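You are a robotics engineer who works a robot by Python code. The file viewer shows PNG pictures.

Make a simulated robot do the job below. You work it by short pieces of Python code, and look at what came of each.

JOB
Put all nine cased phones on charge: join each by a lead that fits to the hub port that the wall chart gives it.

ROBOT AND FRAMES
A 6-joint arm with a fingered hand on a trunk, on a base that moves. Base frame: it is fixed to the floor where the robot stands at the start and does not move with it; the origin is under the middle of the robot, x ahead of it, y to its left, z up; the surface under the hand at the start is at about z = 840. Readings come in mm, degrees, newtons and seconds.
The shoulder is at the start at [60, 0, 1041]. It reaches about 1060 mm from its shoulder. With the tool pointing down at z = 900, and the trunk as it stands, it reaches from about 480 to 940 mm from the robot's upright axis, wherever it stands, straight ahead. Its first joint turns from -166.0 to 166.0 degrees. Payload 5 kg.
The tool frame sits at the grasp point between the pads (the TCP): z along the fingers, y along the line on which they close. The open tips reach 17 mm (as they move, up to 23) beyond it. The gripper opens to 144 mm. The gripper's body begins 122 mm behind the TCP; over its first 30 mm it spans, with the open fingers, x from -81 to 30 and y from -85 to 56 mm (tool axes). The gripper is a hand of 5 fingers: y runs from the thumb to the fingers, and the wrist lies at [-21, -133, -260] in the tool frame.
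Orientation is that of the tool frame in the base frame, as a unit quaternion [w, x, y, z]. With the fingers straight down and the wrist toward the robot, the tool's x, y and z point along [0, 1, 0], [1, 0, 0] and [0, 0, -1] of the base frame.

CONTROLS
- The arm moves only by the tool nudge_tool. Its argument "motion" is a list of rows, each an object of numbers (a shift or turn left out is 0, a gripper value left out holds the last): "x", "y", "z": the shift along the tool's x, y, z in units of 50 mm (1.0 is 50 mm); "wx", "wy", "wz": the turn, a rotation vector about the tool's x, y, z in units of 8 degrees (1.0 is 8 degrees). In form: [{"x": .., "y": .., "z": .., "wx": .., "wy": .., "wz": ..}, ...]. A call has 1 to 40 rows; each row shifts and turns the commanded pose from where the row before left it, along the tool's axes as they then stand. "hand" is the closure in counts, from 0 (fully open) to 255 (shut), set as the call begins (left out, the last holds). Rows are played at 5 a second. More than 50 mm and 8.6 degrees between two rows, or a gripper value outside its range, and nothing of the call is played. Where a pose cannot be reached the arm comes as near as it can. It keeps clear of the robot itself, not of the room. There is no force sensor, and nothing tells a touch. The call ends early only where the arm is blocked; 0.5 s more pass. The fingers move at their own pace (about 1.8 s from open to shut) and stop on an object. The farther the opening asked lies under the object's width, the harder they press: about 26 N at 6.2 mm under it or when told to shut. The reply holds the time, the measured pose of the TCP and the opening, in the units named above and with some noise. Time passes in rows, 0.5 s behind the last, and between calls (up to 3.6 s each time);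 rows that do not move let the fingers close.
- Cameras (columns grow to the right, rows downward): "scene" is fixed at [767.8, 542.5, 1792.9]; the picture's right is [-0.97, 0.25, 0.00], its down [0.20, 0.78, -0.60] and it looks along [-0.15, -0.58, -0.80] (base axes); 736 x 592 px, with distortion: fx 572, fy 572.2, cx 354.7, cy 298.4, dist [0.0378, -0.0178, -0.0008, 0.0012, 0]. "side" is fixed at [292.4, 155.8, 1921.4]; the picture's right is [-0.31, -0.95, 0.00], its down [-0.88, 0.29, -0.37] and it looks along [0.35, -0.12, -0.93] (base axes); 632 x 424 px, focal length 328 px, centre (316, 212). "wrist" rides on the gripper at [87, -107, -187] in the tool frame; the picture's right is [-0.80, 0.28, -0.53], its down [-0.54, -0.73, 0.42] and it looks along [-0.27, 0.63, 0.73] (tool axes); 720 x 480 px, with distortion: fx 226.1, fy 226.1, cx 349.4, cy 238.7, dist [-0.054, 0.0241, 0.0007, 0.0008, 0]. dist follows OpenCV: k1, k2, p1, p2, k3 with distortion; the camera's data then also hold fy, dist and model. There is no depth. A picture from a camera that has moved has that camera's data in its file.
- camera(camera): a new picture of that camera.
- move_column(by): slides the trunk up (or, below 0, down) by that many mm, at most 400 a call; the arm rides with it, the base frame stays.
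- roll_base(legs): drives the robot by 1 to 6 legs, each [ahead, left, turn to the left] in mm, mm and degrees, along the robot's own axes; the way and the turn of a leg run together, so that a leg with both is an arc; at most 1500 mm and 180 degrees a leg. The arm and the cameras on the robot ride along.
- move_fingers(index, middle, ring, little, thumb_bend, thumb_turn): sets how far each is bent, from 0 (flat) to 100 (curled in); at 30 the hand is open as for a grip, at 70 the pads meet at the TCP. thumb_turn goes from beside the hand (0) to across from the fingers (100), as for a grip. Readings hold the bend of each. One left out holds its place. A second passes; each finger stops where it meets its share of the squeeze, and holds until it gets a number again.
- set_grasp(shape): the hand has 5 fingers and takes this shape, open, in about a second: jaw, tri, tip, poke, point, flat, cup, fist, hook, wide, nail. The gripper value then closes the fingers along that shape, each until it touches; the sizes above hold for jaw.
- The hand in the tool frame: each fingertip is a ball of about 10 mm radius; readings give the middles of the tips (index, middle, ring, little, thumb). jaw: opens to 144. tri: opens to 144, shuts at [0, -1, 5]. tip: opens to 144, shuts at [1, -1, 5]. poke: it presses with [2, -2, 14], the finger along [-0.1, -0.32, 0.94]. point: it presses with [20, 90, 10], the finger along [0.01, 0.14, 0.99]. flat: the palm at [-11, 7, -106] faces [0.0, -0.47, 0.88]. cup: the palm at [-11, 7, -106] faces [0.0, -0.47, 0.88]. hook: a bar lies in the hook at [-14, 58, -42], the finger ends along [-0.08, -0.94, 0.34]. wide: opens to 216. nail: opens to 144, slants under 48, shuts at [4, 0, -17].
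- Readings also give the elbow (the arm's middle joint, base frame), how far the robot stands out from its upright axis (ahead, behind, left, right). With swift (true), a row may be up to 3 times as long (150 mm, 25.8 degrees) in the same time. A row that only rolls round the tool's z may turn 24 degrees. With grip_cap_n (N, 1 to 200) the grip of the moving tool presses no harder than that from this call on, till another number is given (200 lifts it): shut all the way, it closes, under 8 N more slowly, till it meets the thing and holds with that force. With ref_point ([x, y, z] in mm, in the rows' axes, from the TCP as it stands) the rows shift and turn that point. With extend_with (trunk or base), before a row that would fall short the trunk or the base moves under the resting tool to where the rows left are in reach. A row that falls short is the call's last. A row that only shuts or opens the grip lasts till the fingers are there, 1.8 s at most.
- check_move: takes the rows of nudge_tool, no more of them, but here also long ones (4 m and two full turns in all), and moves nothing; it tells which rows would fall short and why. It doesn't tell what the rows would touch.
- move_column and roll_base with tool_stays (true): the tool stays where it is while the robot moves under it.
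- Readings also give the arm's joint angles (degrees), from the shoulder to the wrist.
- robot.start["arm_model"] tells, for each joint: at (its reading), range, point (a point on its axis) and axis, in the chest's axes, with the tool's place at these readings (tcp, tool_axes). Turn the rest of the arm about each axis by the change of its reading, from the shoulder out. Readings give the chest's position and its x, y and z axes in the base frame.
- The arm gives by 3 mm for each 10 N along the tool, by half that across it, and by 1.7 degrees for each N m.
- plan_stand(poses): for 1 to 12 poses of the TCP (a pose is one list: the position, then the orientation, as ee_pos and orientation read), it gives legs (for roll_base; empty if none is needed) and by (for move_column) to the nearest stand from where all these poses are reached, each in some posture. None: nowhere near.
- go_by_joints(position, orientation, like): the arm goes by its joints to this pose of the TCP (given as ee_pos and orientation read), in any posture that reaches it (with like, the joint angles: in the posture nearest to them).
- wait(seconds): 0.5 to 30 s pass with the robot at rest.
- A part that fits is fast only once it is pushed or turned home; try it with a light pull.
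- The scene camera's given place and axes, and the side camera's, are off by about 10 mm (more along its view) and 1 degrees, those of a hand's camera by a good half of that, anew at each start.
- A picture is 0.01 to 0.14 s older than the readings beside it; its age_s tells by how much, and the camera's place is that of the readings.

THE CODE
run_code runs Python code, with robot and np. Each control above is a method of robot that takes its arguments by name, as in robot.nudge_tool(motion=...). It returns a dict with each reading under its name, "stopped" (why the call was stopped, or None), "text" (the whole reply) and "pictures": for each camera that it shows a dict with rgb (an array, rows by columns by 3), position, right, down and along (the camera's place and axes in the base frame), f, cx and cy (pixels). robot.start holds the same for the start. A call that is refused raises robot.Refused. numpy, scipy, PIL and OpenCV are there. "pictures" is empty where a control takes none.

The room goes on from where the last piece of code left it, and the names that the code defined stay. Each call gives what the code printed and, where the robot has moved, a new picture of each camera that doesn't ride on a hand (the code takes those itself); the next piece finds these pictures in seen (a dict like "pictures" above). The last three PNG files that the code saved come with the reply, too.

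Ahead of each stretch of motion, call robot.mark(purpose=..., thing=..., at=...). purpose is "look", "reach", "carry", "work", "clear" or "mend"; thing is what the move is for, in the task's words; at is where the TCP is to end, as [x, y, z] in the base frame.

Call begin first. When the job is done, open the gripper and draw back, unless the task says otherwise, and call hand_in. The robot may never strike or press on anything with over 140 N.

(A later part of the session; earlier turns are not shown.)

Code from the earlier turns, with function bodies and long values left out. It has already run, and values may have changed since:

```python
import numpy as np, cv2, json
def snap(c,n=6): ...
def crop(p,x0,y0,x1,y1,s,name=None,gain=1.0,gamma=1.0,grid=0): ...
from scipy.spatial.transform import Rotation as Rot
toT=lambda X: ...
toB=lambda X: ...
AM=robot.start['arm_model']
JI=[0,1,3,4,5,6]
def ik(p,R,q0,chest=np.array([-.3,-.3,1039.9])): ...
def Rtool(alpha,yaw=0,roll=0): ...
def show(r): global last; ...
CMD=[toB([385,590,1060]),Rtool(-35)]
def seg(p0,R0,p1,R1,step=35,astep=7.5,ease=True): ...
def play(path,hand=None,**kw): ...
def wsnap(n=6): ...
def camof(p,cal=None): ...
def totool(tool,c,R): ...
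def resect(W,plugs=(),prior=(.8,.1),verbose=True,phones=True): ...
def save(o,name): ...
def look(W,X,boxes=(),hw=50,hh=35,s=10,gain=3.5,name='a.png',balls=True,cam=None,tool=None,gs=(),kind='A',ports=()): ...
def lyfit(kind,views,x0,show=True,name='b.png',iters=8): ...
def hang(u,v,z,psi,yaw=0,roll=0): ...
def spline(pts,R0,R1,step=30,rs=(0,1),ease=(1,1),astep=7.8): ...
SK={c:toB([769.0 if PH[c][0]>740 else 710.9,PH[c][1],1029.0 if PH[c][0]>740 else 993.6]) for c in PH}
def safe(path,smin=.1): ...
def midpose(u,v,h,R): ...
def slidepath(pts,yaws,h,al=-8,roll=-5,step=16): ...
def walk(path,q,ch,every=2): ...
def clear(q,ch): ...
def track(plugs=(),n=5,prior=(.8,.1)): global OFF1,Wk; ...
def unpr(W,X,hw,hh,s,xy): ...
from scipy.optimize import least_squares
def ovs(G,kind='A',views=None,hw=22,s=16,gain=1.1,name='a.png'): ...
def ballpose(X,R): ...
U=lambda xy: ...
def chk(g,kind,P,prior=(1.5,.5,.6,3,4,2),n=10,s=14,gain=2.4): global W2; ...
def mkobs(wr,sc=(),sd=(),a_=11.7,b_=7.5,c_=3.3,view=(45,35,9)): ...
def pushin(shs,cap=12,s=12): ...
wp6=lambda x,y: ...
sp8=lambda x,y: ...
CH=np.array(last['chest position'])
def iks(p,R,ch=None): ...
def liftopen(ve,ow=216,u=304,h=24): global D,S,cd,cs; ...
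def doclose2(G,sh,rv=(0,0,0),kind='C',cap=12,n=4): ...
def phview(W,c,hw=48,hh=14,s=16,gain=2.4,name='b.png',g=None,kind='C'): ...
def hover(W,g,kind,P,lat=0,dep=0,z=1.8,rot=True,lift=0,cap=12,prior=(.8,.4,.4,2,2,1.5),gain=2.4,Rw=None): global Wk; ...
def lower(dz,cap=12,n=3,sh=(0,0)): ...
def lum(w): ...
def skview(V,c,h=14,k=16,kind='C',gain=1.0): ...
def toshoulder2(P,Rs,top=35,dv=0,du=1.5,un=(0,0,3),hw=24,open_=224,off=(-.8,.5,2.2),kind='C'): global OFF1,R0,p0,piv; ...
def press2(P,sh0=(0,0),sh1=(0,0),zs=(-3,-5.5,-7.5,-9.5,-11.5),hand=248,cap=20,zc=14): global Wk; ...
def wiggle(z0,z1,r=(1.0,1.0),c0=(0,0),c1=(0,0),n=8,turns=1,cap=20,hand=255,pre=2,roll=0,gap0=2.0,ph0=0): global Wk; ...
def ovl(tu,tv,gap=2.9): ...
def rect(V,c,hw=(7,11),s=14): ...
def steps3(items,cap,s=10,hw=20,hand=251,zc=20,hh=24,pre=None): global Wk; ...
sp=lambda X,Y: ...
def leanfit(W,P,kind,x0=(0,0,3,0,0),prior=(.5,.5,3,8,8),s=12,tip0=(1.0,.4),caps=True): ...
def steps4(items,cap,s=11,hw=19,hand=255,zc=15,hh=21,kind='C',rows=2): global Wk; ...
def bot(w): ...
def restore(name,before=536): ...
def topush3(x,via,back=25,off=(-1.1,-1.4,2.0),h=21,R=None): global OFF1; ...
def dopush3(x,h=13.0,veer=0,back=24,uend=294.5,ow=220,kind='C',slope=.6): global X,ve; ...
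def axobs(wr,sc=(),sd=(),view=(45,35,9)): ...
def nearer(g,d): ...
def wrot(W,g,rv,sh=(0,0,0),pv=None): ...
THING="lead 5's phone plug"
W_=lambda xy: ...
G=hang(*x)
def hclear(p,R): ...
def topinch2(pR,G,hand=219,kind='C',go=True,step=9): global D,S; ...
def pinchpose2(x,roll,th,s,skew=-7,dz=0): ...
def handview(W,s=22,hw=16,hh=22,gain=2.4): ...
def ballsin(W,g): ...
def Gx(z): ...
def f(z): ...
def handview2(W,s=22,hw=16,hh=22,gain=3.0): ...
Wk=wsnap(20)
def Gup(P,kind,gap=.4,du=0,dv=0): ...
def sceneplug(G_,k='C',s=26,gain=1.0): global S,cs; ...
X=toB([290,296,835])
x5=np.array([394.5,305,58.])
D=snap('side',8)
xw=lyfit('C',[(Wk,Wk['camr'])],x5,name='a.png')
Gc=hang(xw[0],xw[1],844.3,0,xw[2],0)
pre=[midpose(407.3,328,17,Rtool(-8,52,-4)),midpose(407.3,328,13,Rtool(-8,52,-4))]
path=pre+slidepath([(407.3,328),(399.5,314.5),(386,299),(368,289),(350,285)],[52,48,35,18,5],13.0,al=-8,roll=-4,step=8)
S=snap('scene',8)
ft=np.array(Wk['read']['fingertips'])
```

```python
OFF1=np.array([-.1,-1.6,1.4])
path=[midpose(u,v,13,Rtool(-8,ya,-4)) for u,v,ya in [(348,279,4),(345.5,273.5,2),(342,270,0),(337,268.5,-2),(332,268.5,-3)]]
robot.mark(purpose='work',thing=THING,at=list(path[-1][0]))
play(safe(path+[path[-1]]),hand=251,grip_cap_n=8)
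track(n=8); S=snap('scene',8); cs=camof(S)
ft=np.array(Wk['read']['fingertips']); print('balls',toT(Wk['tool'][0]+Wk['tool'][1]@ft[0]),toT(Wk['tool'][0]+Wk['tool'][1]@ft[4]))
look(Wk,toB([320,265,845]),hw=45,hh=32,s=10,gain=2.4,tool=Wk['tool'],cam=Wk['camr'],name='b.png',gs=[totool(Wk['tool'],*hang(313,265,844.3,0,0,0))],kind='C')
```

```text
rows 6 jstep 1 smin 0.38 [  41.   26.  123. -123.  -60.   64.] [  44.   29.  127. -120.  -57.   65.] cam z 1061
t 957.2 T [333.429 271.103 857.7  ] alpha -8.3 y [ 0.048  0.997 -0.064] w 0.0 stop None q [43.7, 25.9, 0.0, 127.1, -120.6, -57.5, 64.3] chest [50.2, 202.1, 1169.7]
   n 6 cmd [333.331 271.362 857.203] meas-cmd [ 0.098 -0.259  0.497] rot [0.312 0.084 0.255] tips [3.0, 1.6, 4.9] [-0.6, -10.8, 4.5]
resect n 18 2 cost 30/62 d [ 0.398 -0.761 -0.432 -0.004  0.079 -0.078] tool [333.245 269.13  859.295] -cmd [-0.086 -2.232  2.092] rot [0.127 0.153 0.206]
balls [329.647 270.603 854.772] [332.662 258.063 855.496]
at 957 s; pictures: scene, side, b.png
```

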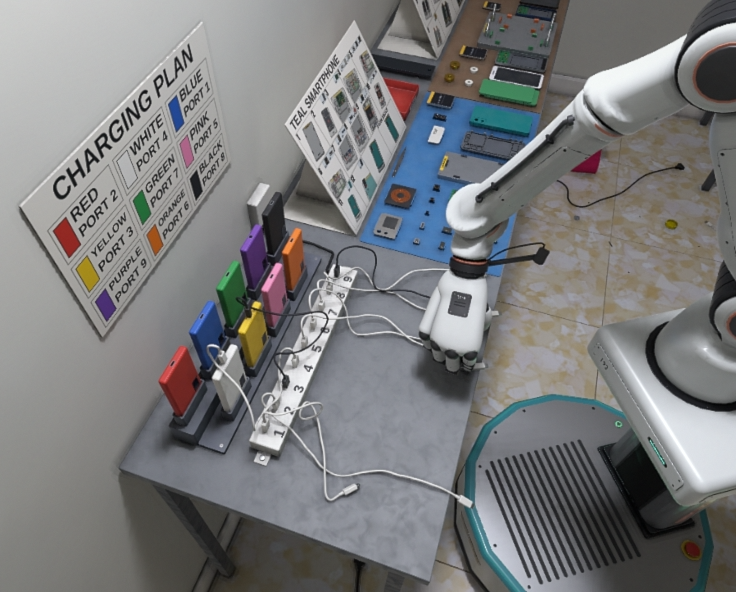

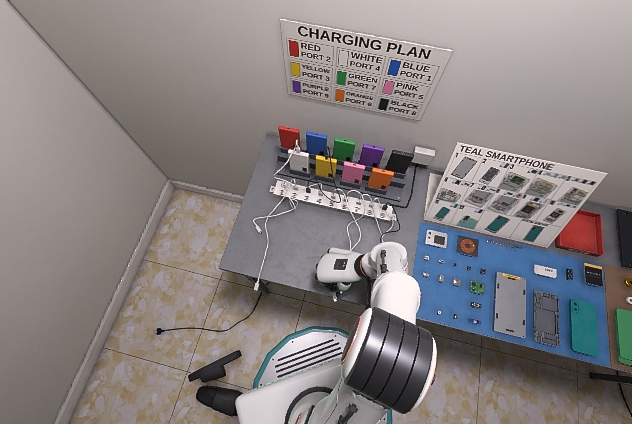

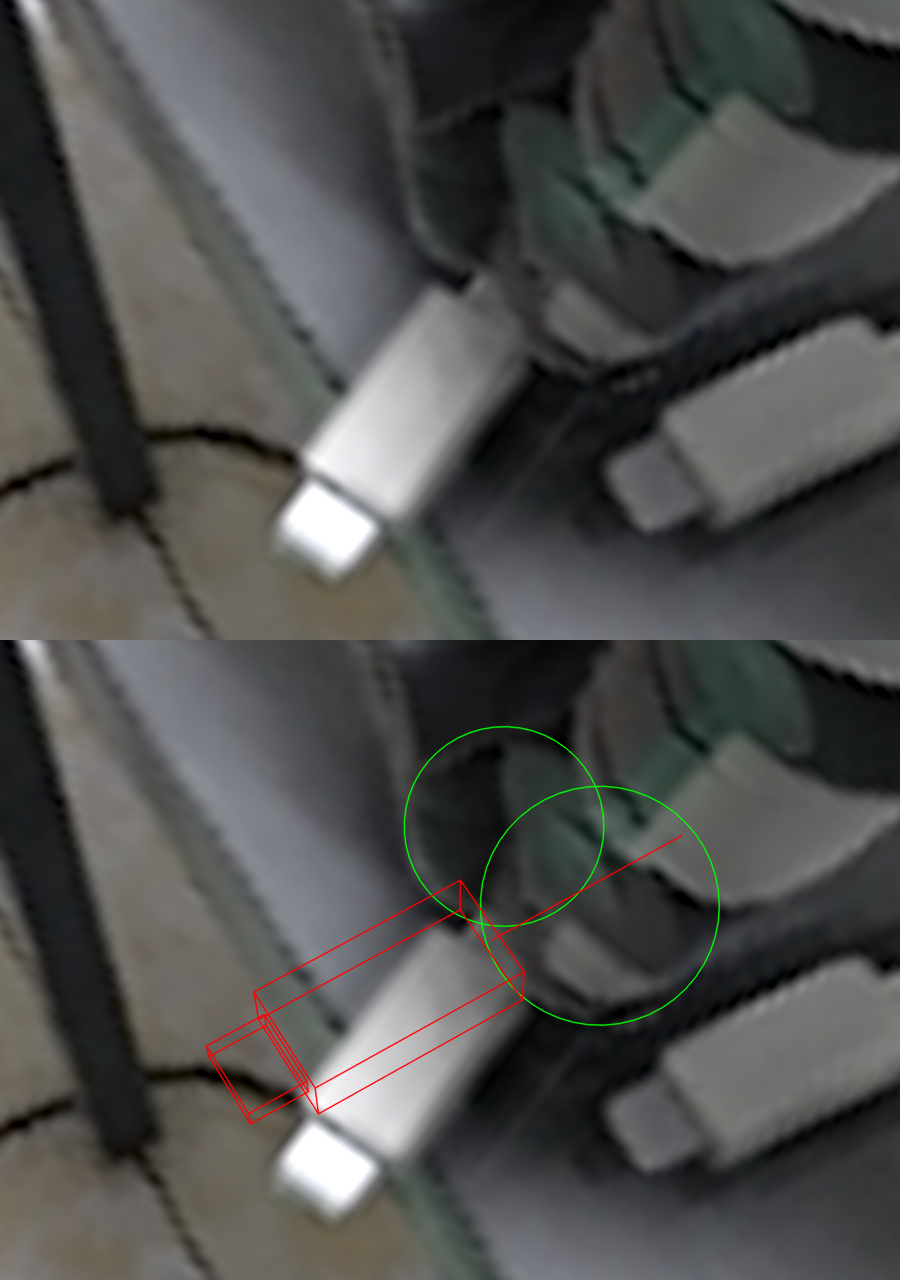

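```python
pts=[(331,268.5,13,-10),(329,268.8,13,-17),(326.5,269,13,-24),(323,269.5,13,-31),(318,270.5,13,-36),(312,271.7,13,-38),(307.5,272.7,12.8,-38),(302.5,273.7,12.0,-38),(298.5,274.5,10.8,-38),(296,275,9.6,-38)]
path=[midpose(u,v,h,Rtool(-8,ya,-4)) for u,v,h,ya in pts]
walk(path,last['joint angles'],CH,0)
robot.mark(purpose='work',thing=THING,at=list(path[-1][0]))
play(safe(path+[path[-1]]),hand=251,grip_cap_n=8)
track(n=8); S=snap('scene',8); cs=camof(S); D=snap('side',8); cd=camof(D)
ft=np.array(Wk['read']['fingertips']); print('balls',toT(Wk['tool'][0]+Wk['tool'][1]@ft[0]),toT(Wk['tool'][0]+Wk['tool'][1]@ft[4]))
X=toB([285,274,835]); G=hang(280,275,835,18,-10,0)
look(Wk,X,hw=45,hh=35,s=9,gain=2.2,tool=Wk['tool'],cam=Wk['camr'],name='b.png',gs=[totool(Wk['tool'],*G)],kind='C'); ovs(G,'C',hw=15,s=22)
```

```text
min {'slab': 1, 'leg': 277, 'slip': 832, 'hub': 173, 'ph': 262, 'wall': 417, 'ph2': 317, 'cords': 144, 'base': 541, 'floor': 862}
   rows 11 jstep 5 smin 0.24 [  45.   17.  130. -117.  -53.   56.] [ 48.  25. 146. -94. -40.  64.] cam z 1057
Traceback (most recent call last):
  File "code653", line 5, in <module>
    play(safe(path+[path[-1]]),hand=251,grip_cap_n=8)
         ~~~~^^^^^^^^^^^^^^^^^
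  File "code235", line 10, in safe
    assert (Q[:,JI]>lim[JI,0]+2).all() and (Q[:,JI]<lim[JI,1]-2).all(),'limit'
           ^^^^^^^^^^^^^^^^^^^^^^^^^^^^^^^^^^^^^^^^^^^^^^^^^^^^^^^^^^^
AssertionError: limit
at 957 s; pictures: none, as the robot has not moved
```

```python
print(np.array(AM['range'])[JI])
pts=[(331,268.5,13,-10,-9),(329,268.8,13,-17,-10.5),(326.5,269,13,-23,-12),(323,269.5,13,-29,-13),(318,270.3,13,-33,-14),(312,271.2,13,-34,-14),(307.5,272,12.8,-34,-14),(302.5,272.7,12.0,-34,-14),(298.5,273.3,10.8,-34,-14),(296,273.7,9.6,-34,-14)]
path=[midpose(u,v,h,Rtool(al,ya,-4)) for u,v,h,ya,al in pts]
walk(path,last['joint angles'],CH,0); print(hclear(*path[-1]))
robot.mark(purpose='work',thing=THING,at=list(path[-1][0]))
play(safe(path+[path[-1]]),hand=251,grip_cap_n=8)
track(n=8); S=snap('scene',8); cs=camof(S); D=snap('side',8); cd=camof(D)
ft=np.array(Wk['read']['fingertips']); print('balls',toT(Wk['tool'][0]+Wk['tool'][1]@ft[0]),toT(Wk['tool'][0]+Wk['tool'][1]@ft[4]))
X=toB([285,274,835]); G=hang(280,273,835,18,-8,0)
look(Wk,X,hw=45,hh=35,s=9,gain=2.2,tool=Wk['tool'],cam=Wk['camr'],name='b.png',gs=[totool(Wk['tool'],*G)],kind='C'); ovs(G,'C',hw=15,s=22)
```

```text
[[-164.  164.]
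 [ -84.  118.]
 [   2.  147.]
 [-164.  164.]
 [-164.  164.]
 [-172.  172.]]
  min {'slab': 1, 'leg': 277, 'slip': 832, 'hub': 169, 'ph': 257, 'wall': 412, 'ph2': 312, 'cords': 143, 'base': 541, 'floor': 861}
{0: np.float64(3.8)}
   rows 11 jstep 3 smin 0.30 [  45.   21.  129. -117.  -54.   66.] [  50.   26.  140. -104.  -47.   70.] cam z 1062
t 959.5 T [298.469 274.338 854.2  ] alpha -14.0 y [ 0.555  0.829 -0.07 ] w 0.0 stop None q [49.8, 21.1, 0.0, 139.6, -104.6, -47.3, 67.6] chest [50.0, 202.1, 1169.7]
   n 11 cmd [298.186 276.1   852.964] meas-cmd [ 0.283 -1.763  1.236] rot [0.11  0.14  0.152] tips [3.7, 1.0, 4.0] [-0.6, -10.8, 4.5]
resect n 21 7 cost 49/206 d [ 0.498 -1.562 -0.879 -0.138 -0.015  0.031] tool [298.225 274.292 856.08 ] -cmd [ 0.04  -1.808  3.117] rot [-0.014  0.225  0.09 ]
balls [294.871 277.489 853.044] [291.604 265.371 852.361]
at 966 s; pictures: scene, side, b.png, a.png
```

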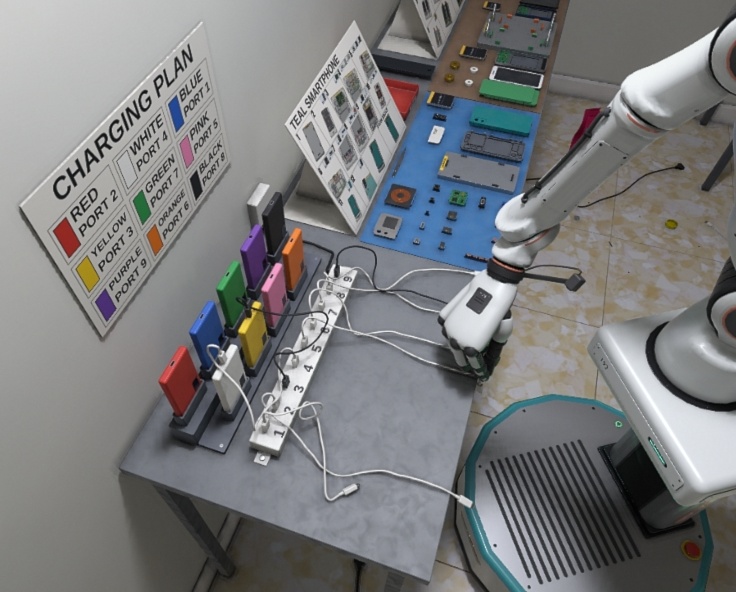

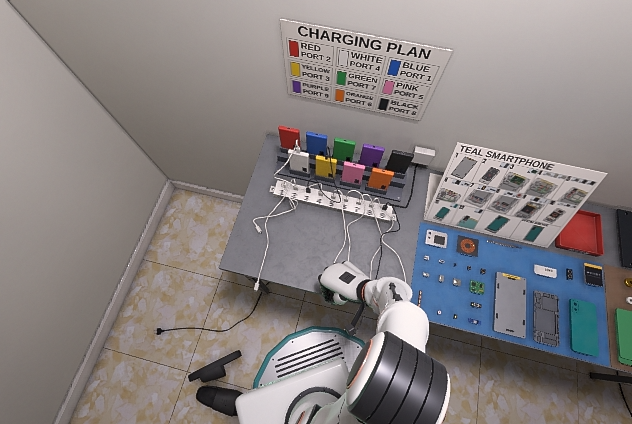

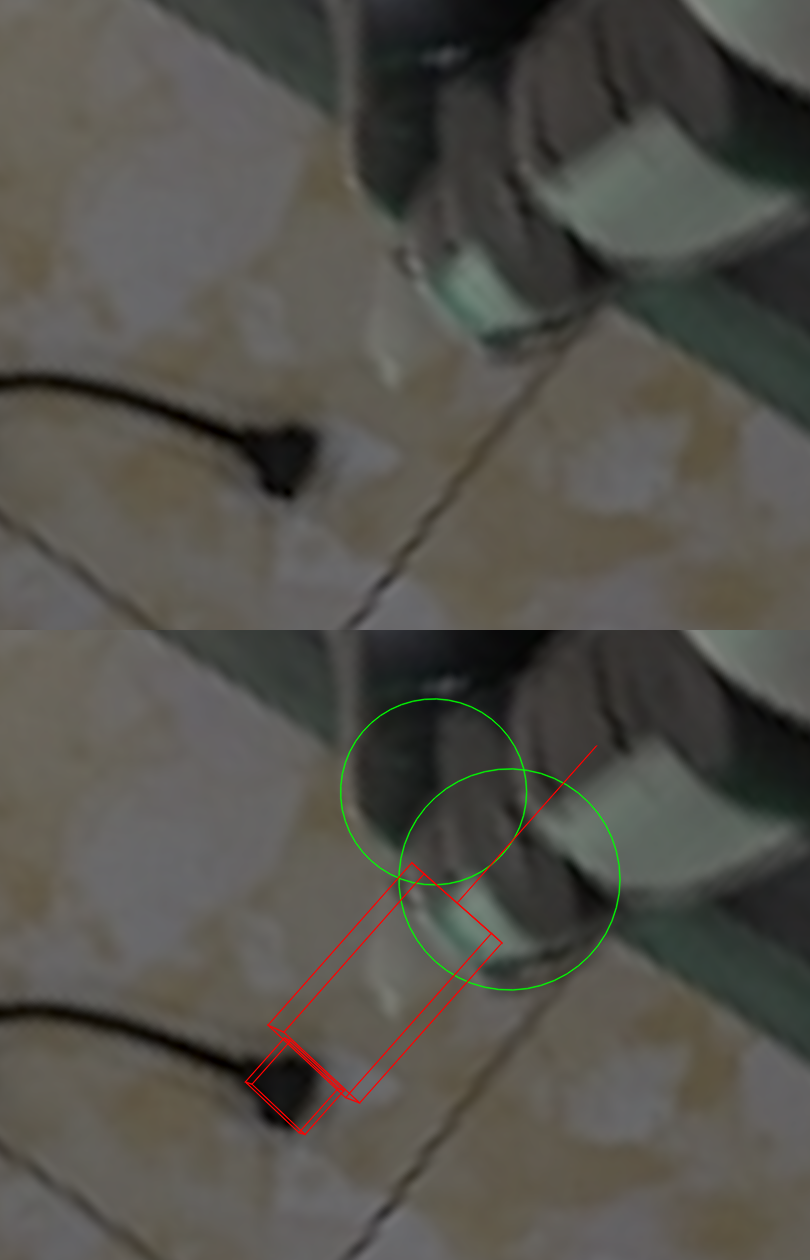

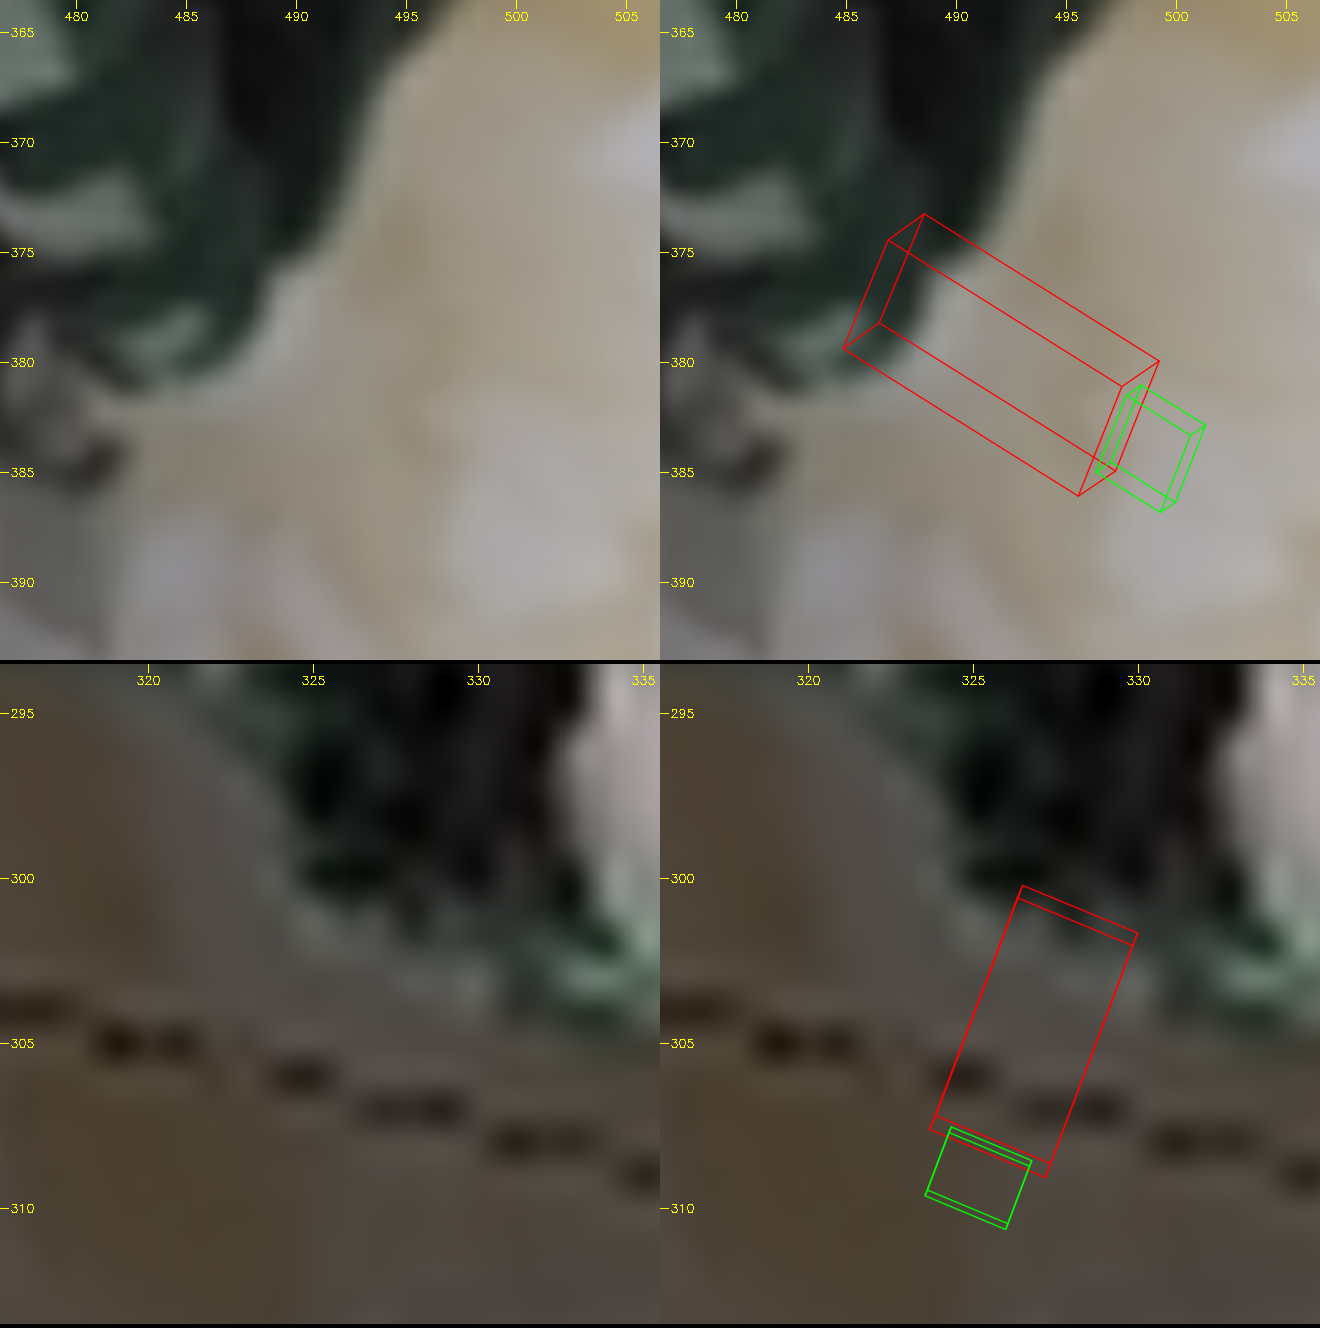

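```python
R1=Rtool(-16,-12,0); e=midpose(303,275,27,R1)
robot.mark(purpose='reach',thing=THING,at=list(e[0]))
path=spline([CMD[0],CMD[0]+toB([0,0,8]),e[0]],CMD[1],R1,step=7,rs=(.25,1))
play(safe(path+[path[-1]]),hand=217)
track(n=10); S=snap('scene',10); cs=camof(S); D=snap('side',10); cd=camof(D)
X=toB([298,274,835]); G=hang(298,275,835,18,-8,0)
look(Wk,X,hw=45,hh=35,s=9,gain=2.6,tool=Wk['tool'],cam=Wk['camr'],name='b.png',gs=[totool(Wk['tool'],*G)],kind='C'); ovs(G,'C',hw=21,s=16)
```

```text
rows 7 jstep 5 smin 0.31 [  48.   21.  129. -116.  -63.   67.] [  50.   26.  140. -104.  -47.   71.] cam z 1065
t 968.2 T [307.507 276.014 869.8  ] alpha -15.7 y [0.204 0.979 0.   ] w 22.6 stop None q [47.6, 26.0, 0.0, 128.8, -116.1, -63.2, 71.4] chest [50.2, 202.0, 1169.7]
   n 7 cmd [304.932 277.411 869.36 ] meas-cmd [ 2.575 -1.397  0.44 ] rot [0.012 0.033 0.253] tips [1.5, 20.4, 6.7] [0.5, -22.6, 4.3]
resect n 17 4 cost 17/108 d [ 0.516  0.299 -0.032 -0.063 -0.014  0.023] tool [306.362 275.938 870.599] -cmd [ 1.43  -1.474  1.24 ] rot [-0.098  0.114  0.05 ]
at 969 s; pictures: scene, side, b.png, a.png
```

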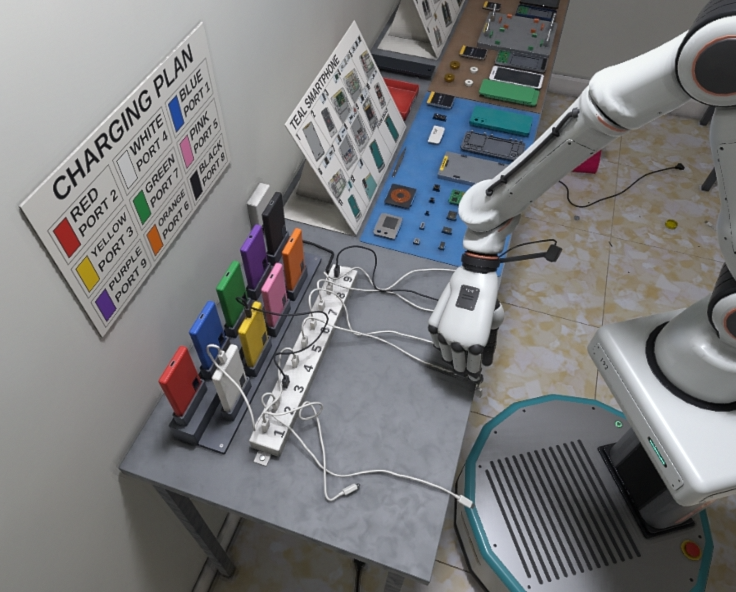

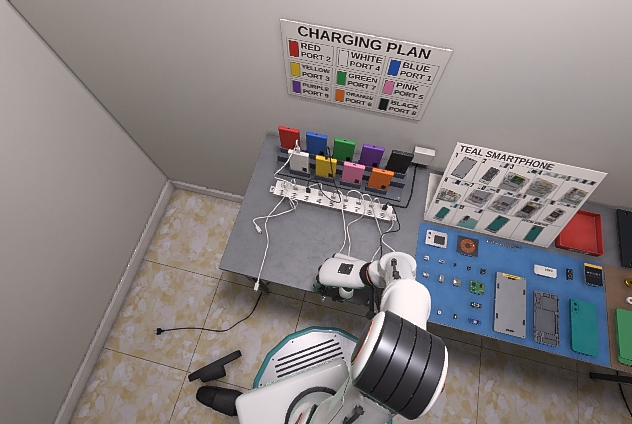

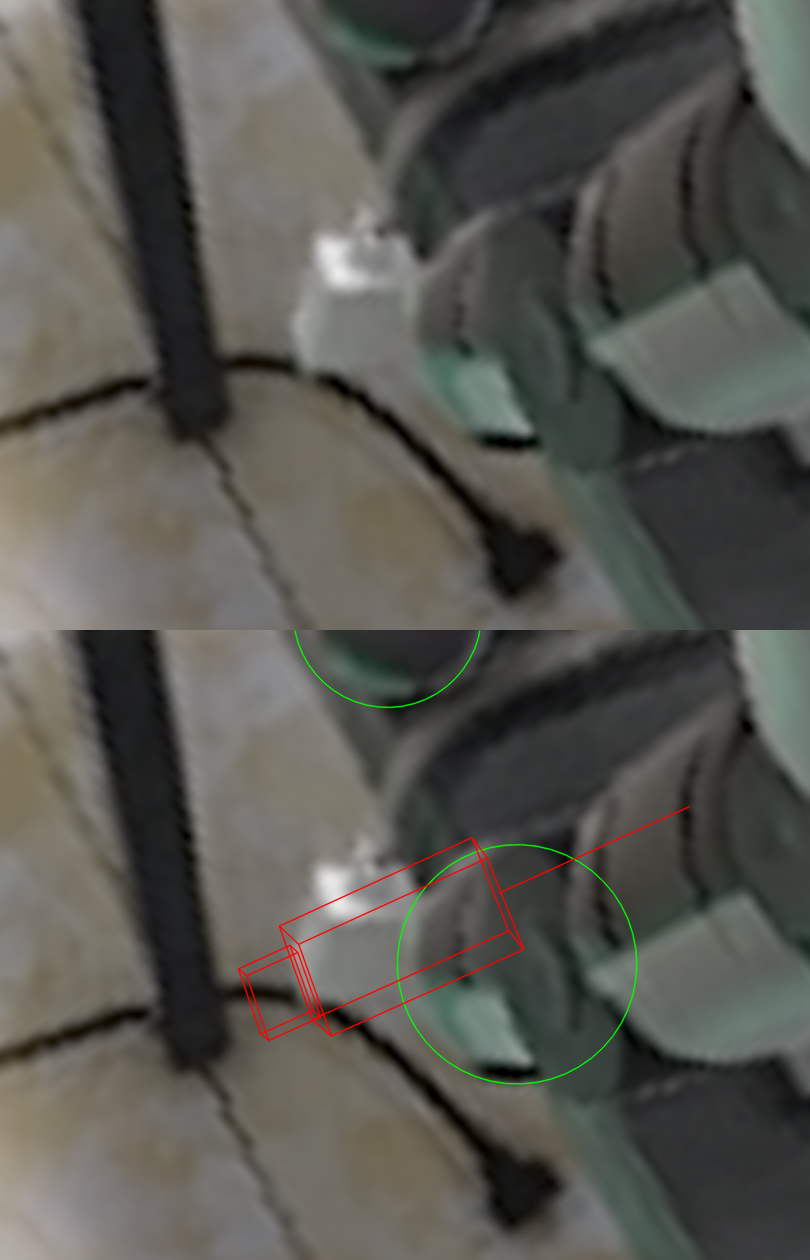

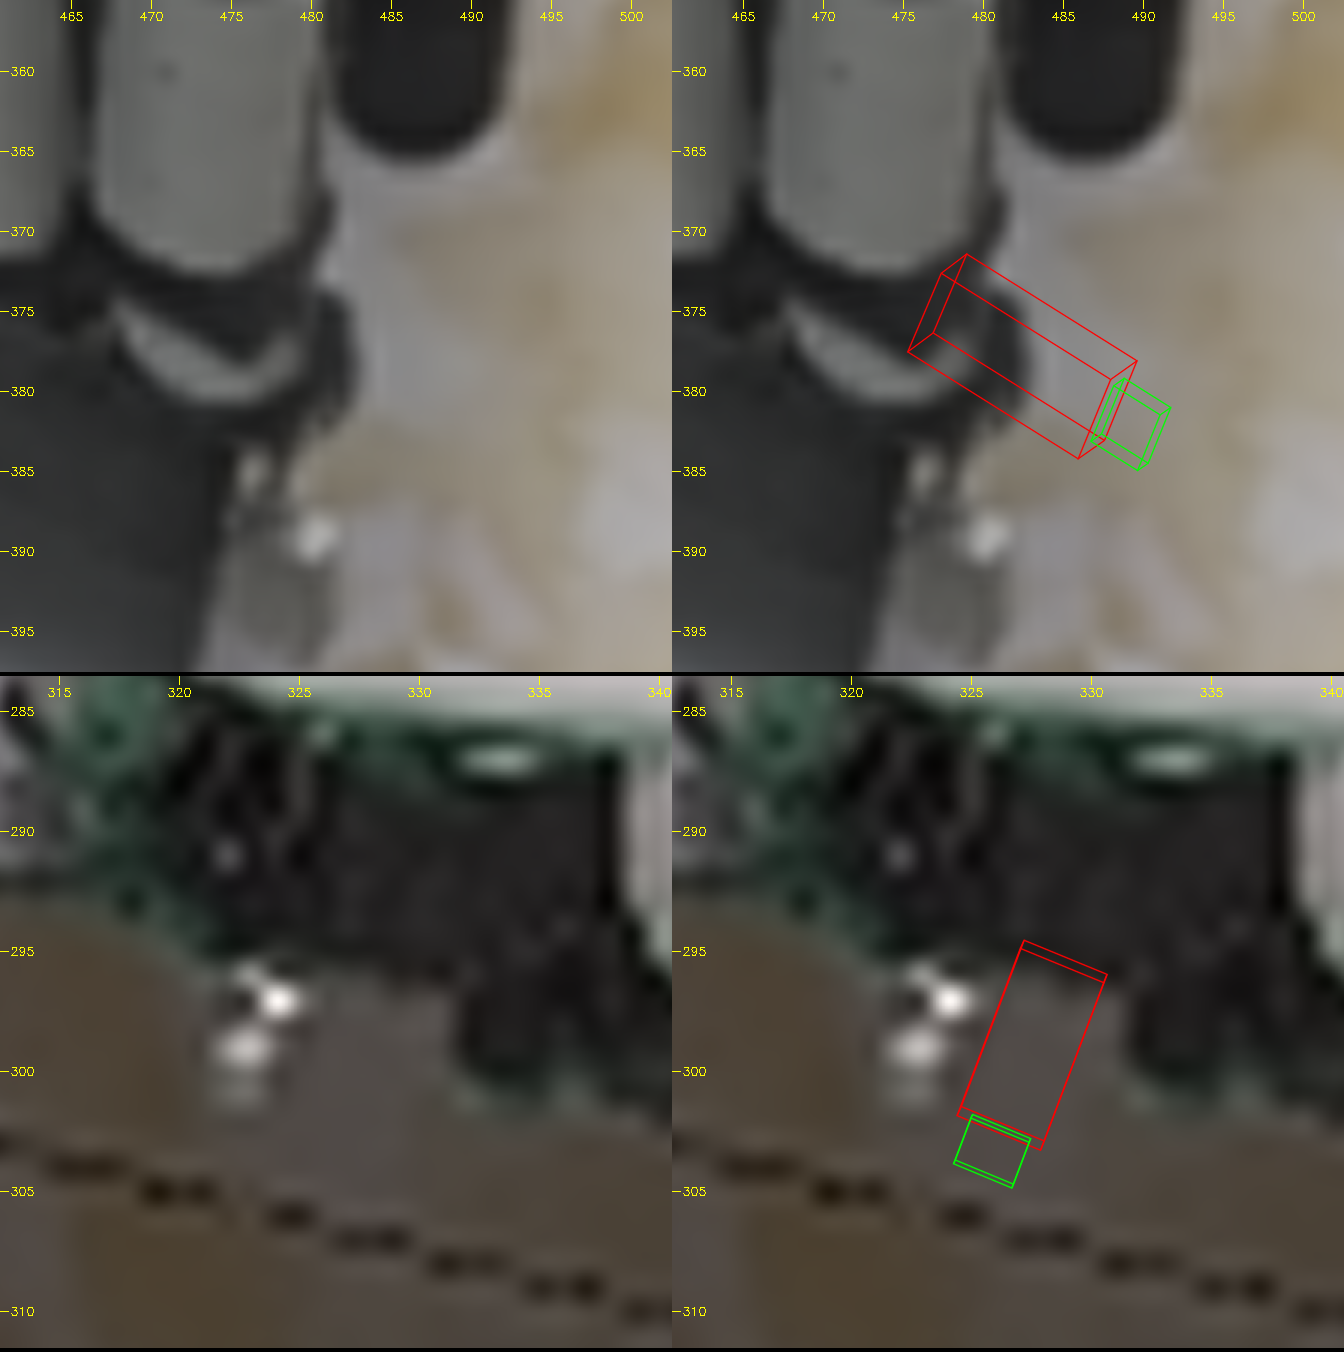

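```python
Wk=wsnap(24); resect(Wk); S=snap('scene',24); cs=camof(S); D=snap('side',24); cd=camof(D)
X=toB([297,283,820])
look(Wk,X,hw=25,hh=25,s=18,gain=3.2,tool=Wk['tool'],cam=Wk['camr'],name='b.png',balls=False)
save(np.hstack([crop(S,466,376,494,410,26,gain=1.5,grid=2),crop(D,314,288,334,310,40,gain=1.5,grid=2)[:884,:800].tolist() and np.pad(crop(D,314,288,334,310,40,gain=1.5,grid=2),((0,4),(0,0),(0,0)))]),'a.png')
```

```text
resect n 17 4 cost 18/108 d [ 0.536  0.299 -0.002 -0.063 -0.014  0.022] tool [306.373 275.951 870.58 ] -cmd [ 1.44  -1.461  1.22 ] rot [-0.098  0.117  0.036]
at 969 s; pictures: b.png, a.png
```

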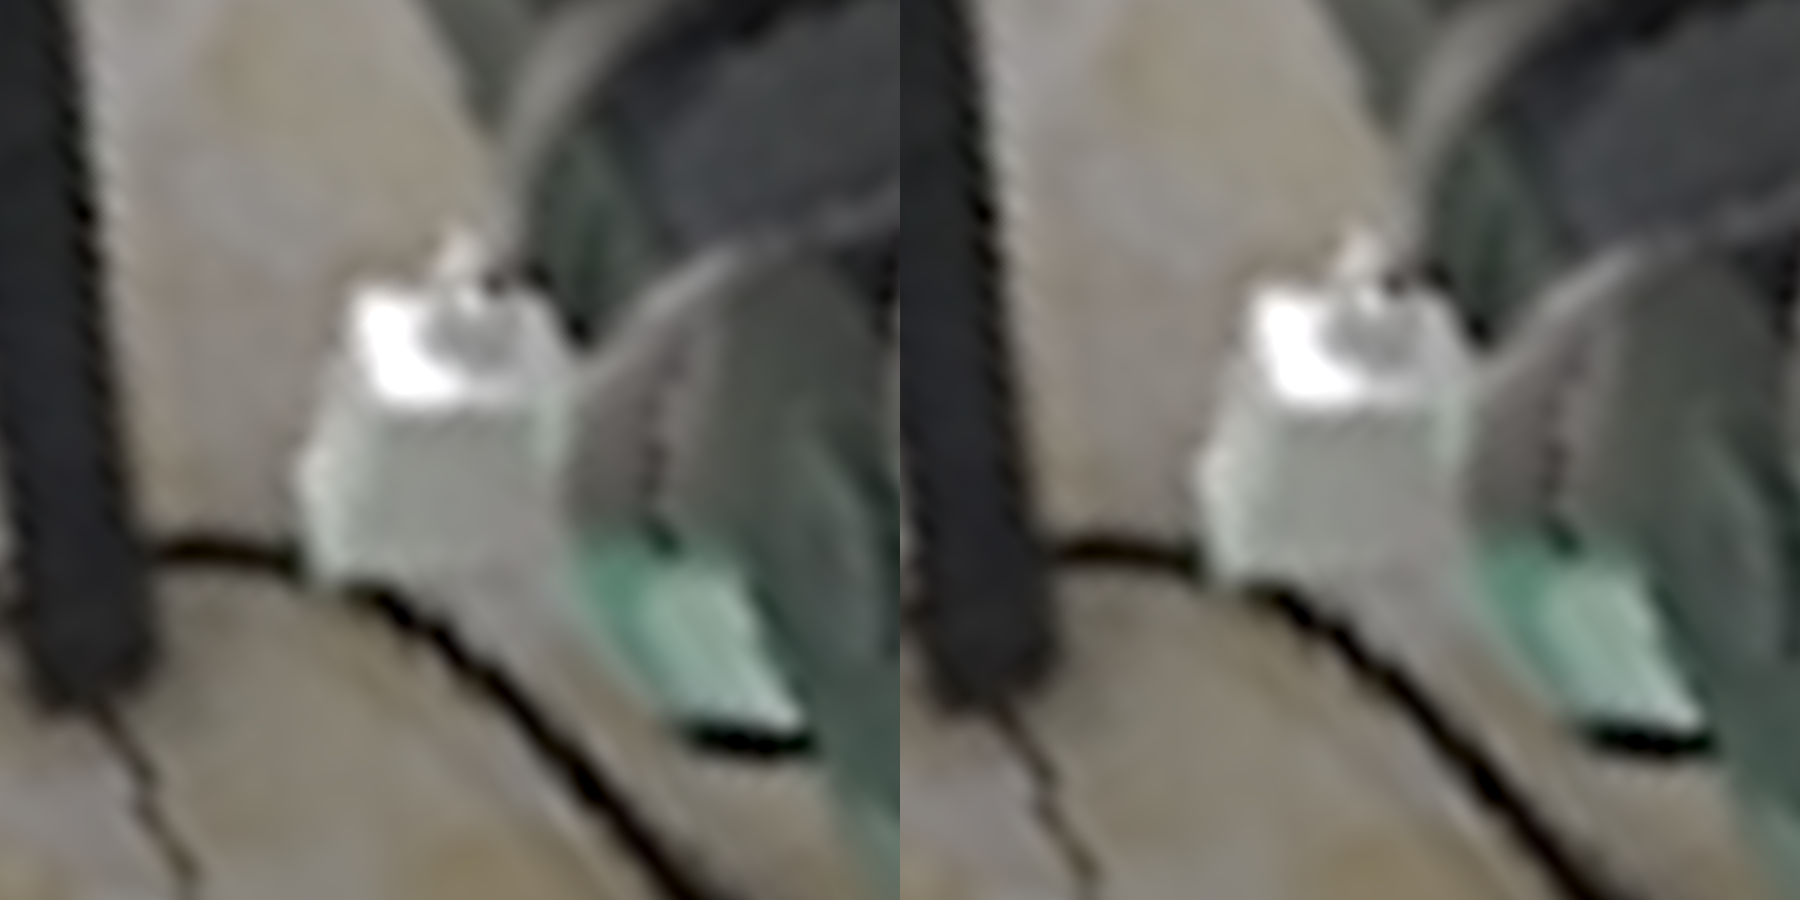

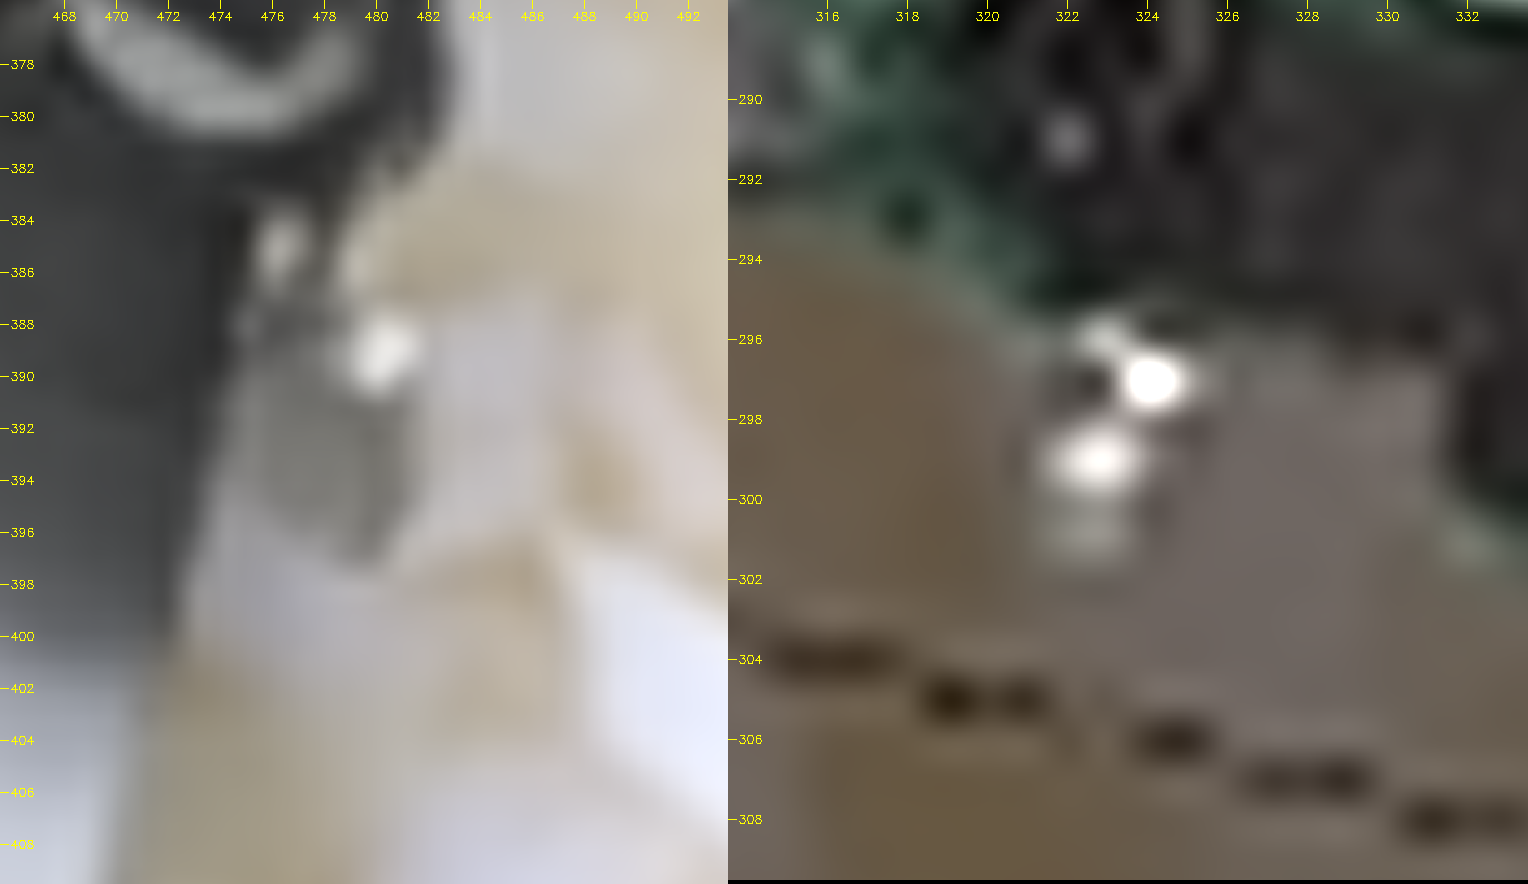

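```python
def kfit3(obs,G0,prior=None):
    def Gx(z): return G0[0]+z[:3],Rot.from_rotvec(np.radians(z[3:])).as_matrix()@G0[1]
    def f(z):
        c_,R_=Gx(z); return np.r_[np.concatenate([np.ravel(cm.proj(c_+R_@np.array(m,float)))-uv for cm,uv,m in obs])/.5,z[3:]/60]
    s=least_squares(f,np.zeros(6)); G=Gx(s.x); print('kfit3 c',toT(G[0]).round(1),'axes',toT(G[1].T).round(2).tolist(),'res',(s.fun[:-3]*.5).round(1)); return G
a_,b_,c_=11.7,5.5,3.05
W_=lambda xy:np.ravel(unpr(Wk,X,25,25,18,xy))
obs=[(Wk['camr'],W_(p_),m) for p_,m in [((352,292),(a_,b_,-c_)),((385,405),(a_,b_,c_)),((565,400),(a_,-b_,c_)),((535,285),(a_,-b_,-c_)),((302,470),(-a_,b_,-c_)),((322,588),(-a_,b_,c_))]]
obs+=[(cs,np.array((480.3,389.2)),(a_,4.3,0)),(cs,np.array((479.8,397.4)),(-a_,b_,-c_)),(cs,np.array((475.5,395.3)),(-a_,-b_,-c_)),(cd,np.array((322.7,299.)),(a_,4.3,0))]
R0_=toB(np.array([[0,0,1.],[-1,0,0],[0,-1,0]])).T
G=kfit3(obs,(toB([298,288,818]),R0_)); ovs(G,'C',hw=15,s=22,gain=1.4)
look(Wk,X,hw=25,hh=25,s=18,gain=3.2,tool=Wk['tool'],cam=Wk['camr'],name='b.png',balls=False,gs=[totool(Wk['tool'],*G)],kind='C')
q0=np.array([31.6,26.9,0,115.5,-20.3,-39.9,-32.5])
for al in (30,40,50):
  for P_ in (SK['pink'],SK['orange'],SK['green'],SK['red'],SK['black']):
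    path=seg(P_+[0,0,45],Rtool(al,-25,0),P_+[0,0,22],Rtool(al,-88,0),12,ease=False); q=q0.copy(); sm=9
    for p,R in path: q,e,s=ik(p,R,q,CH); sm=min(sm,s)
    o=clear(q,CH); print(al,toT(P_)[:2].round(),q[JI].round(),'e %.2f smin %.2f'%(e,sm),{k:int(v) for k,v in o.items() if v<60})
```

```text
kfit3 c [298.5 290.2 806.5] axes [[0.17, -0.06, 0.98], [-0.96, 0.23, 0.18], [-0.24, -0.97, -0.01]] res [-0.3  0.7 -0.3 -0.3  0.3 -0.6  0.1  0.4 -0.8  0.3 -0.1 -0.8 -0.2 -0.3 -0.  -0.2 -1.  -0.3 -0.1 -0.2]
30 [711. 290.] [  17.   37.   84. -225.  -46.  235.] e 0.00 smin 0.08 {'ph': 1, 'ph2': -3}
30 [711. 196.] [  26.   34.   89. -229.  -37.  229.] e 0.00 smin 0.08 {'ph': 1, 'ph2': -3}
30 [769. 337.] [  15.   46.   63. -213.  -56.  227.] e 0.00 smin 0.16 {'ph': 36, 'wall': 18, 'ph2': 6}
30 [769. 525.] [   1.   75.   11. -196.  -88.  230.] e 0.02 smin 0.06 {'ph': 36, 'wall': 22, 'ph2': 5}
30 [769. 149.] [  31.   40.   73. -215.  -40.  211.] e 0.00 smin 0.15 {'ph': 37, 'wall': 18, 'ph2': 7}
40 [711. 290.] [ 14.  40.  82. -81.  55.  33.] e 0.00 smin 0.03 {'ph': 1, 'ph2': -4}
40 [711. 196.] [ 22.  36.  88. -83.  46.  35.] e 0.00 smin 0.02 {'ph': 1, 'ph2': -4}
40 [769. 337.] [  12.   50.   60. -220.  -64.  231.] e 0.00 smin 0.07 {'ph': 36, 'wall': 18, 'ph2': 6}
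40 [769. 525.] [ -1.  73.  19. -77.  89.   0.] e 0.07 smin 0.03 {'ph': 30, 'wall': 37, 'ph2': 1}
40 [769. 149.] [  27.   42.   74. -229.  -45.  223.] e 0.00 smin 0.06 {'ph': 36, 'wall': 18, 'ph2': 6}
50 [711. 290.] [  11.   44.   80.  124.  -64. -114.] e 0.00 smin 0.11 {'ph': 1, 'ph2': -4}
50 [711. 196.] [  19.   40.   87.  115.  -55. -115.] e 0.00 smin 0.11 {'ph': 1, 'ph2': -4}
50 [769. 337.] [   9.   54.   56.  134.  -71. -126.] e 0.00 smin 0.04 {'ph': 36, 'wall': 18, 'ph2': 6}
50 [769. 525.] [  -3.   78.   13.  150.  -95. -129.] e 0.12 smin 0.07 {'ph': 32, 'wall': 46, 'ph2': 7}
50 [769. 149.] [  24.   44.   74.  121.  -53. -129.] e 0.00 smin 0.04 {'ph': 37, 'wall': 18, 'ph2': 7}
at 969 s; pictures: a.png, b.png
```

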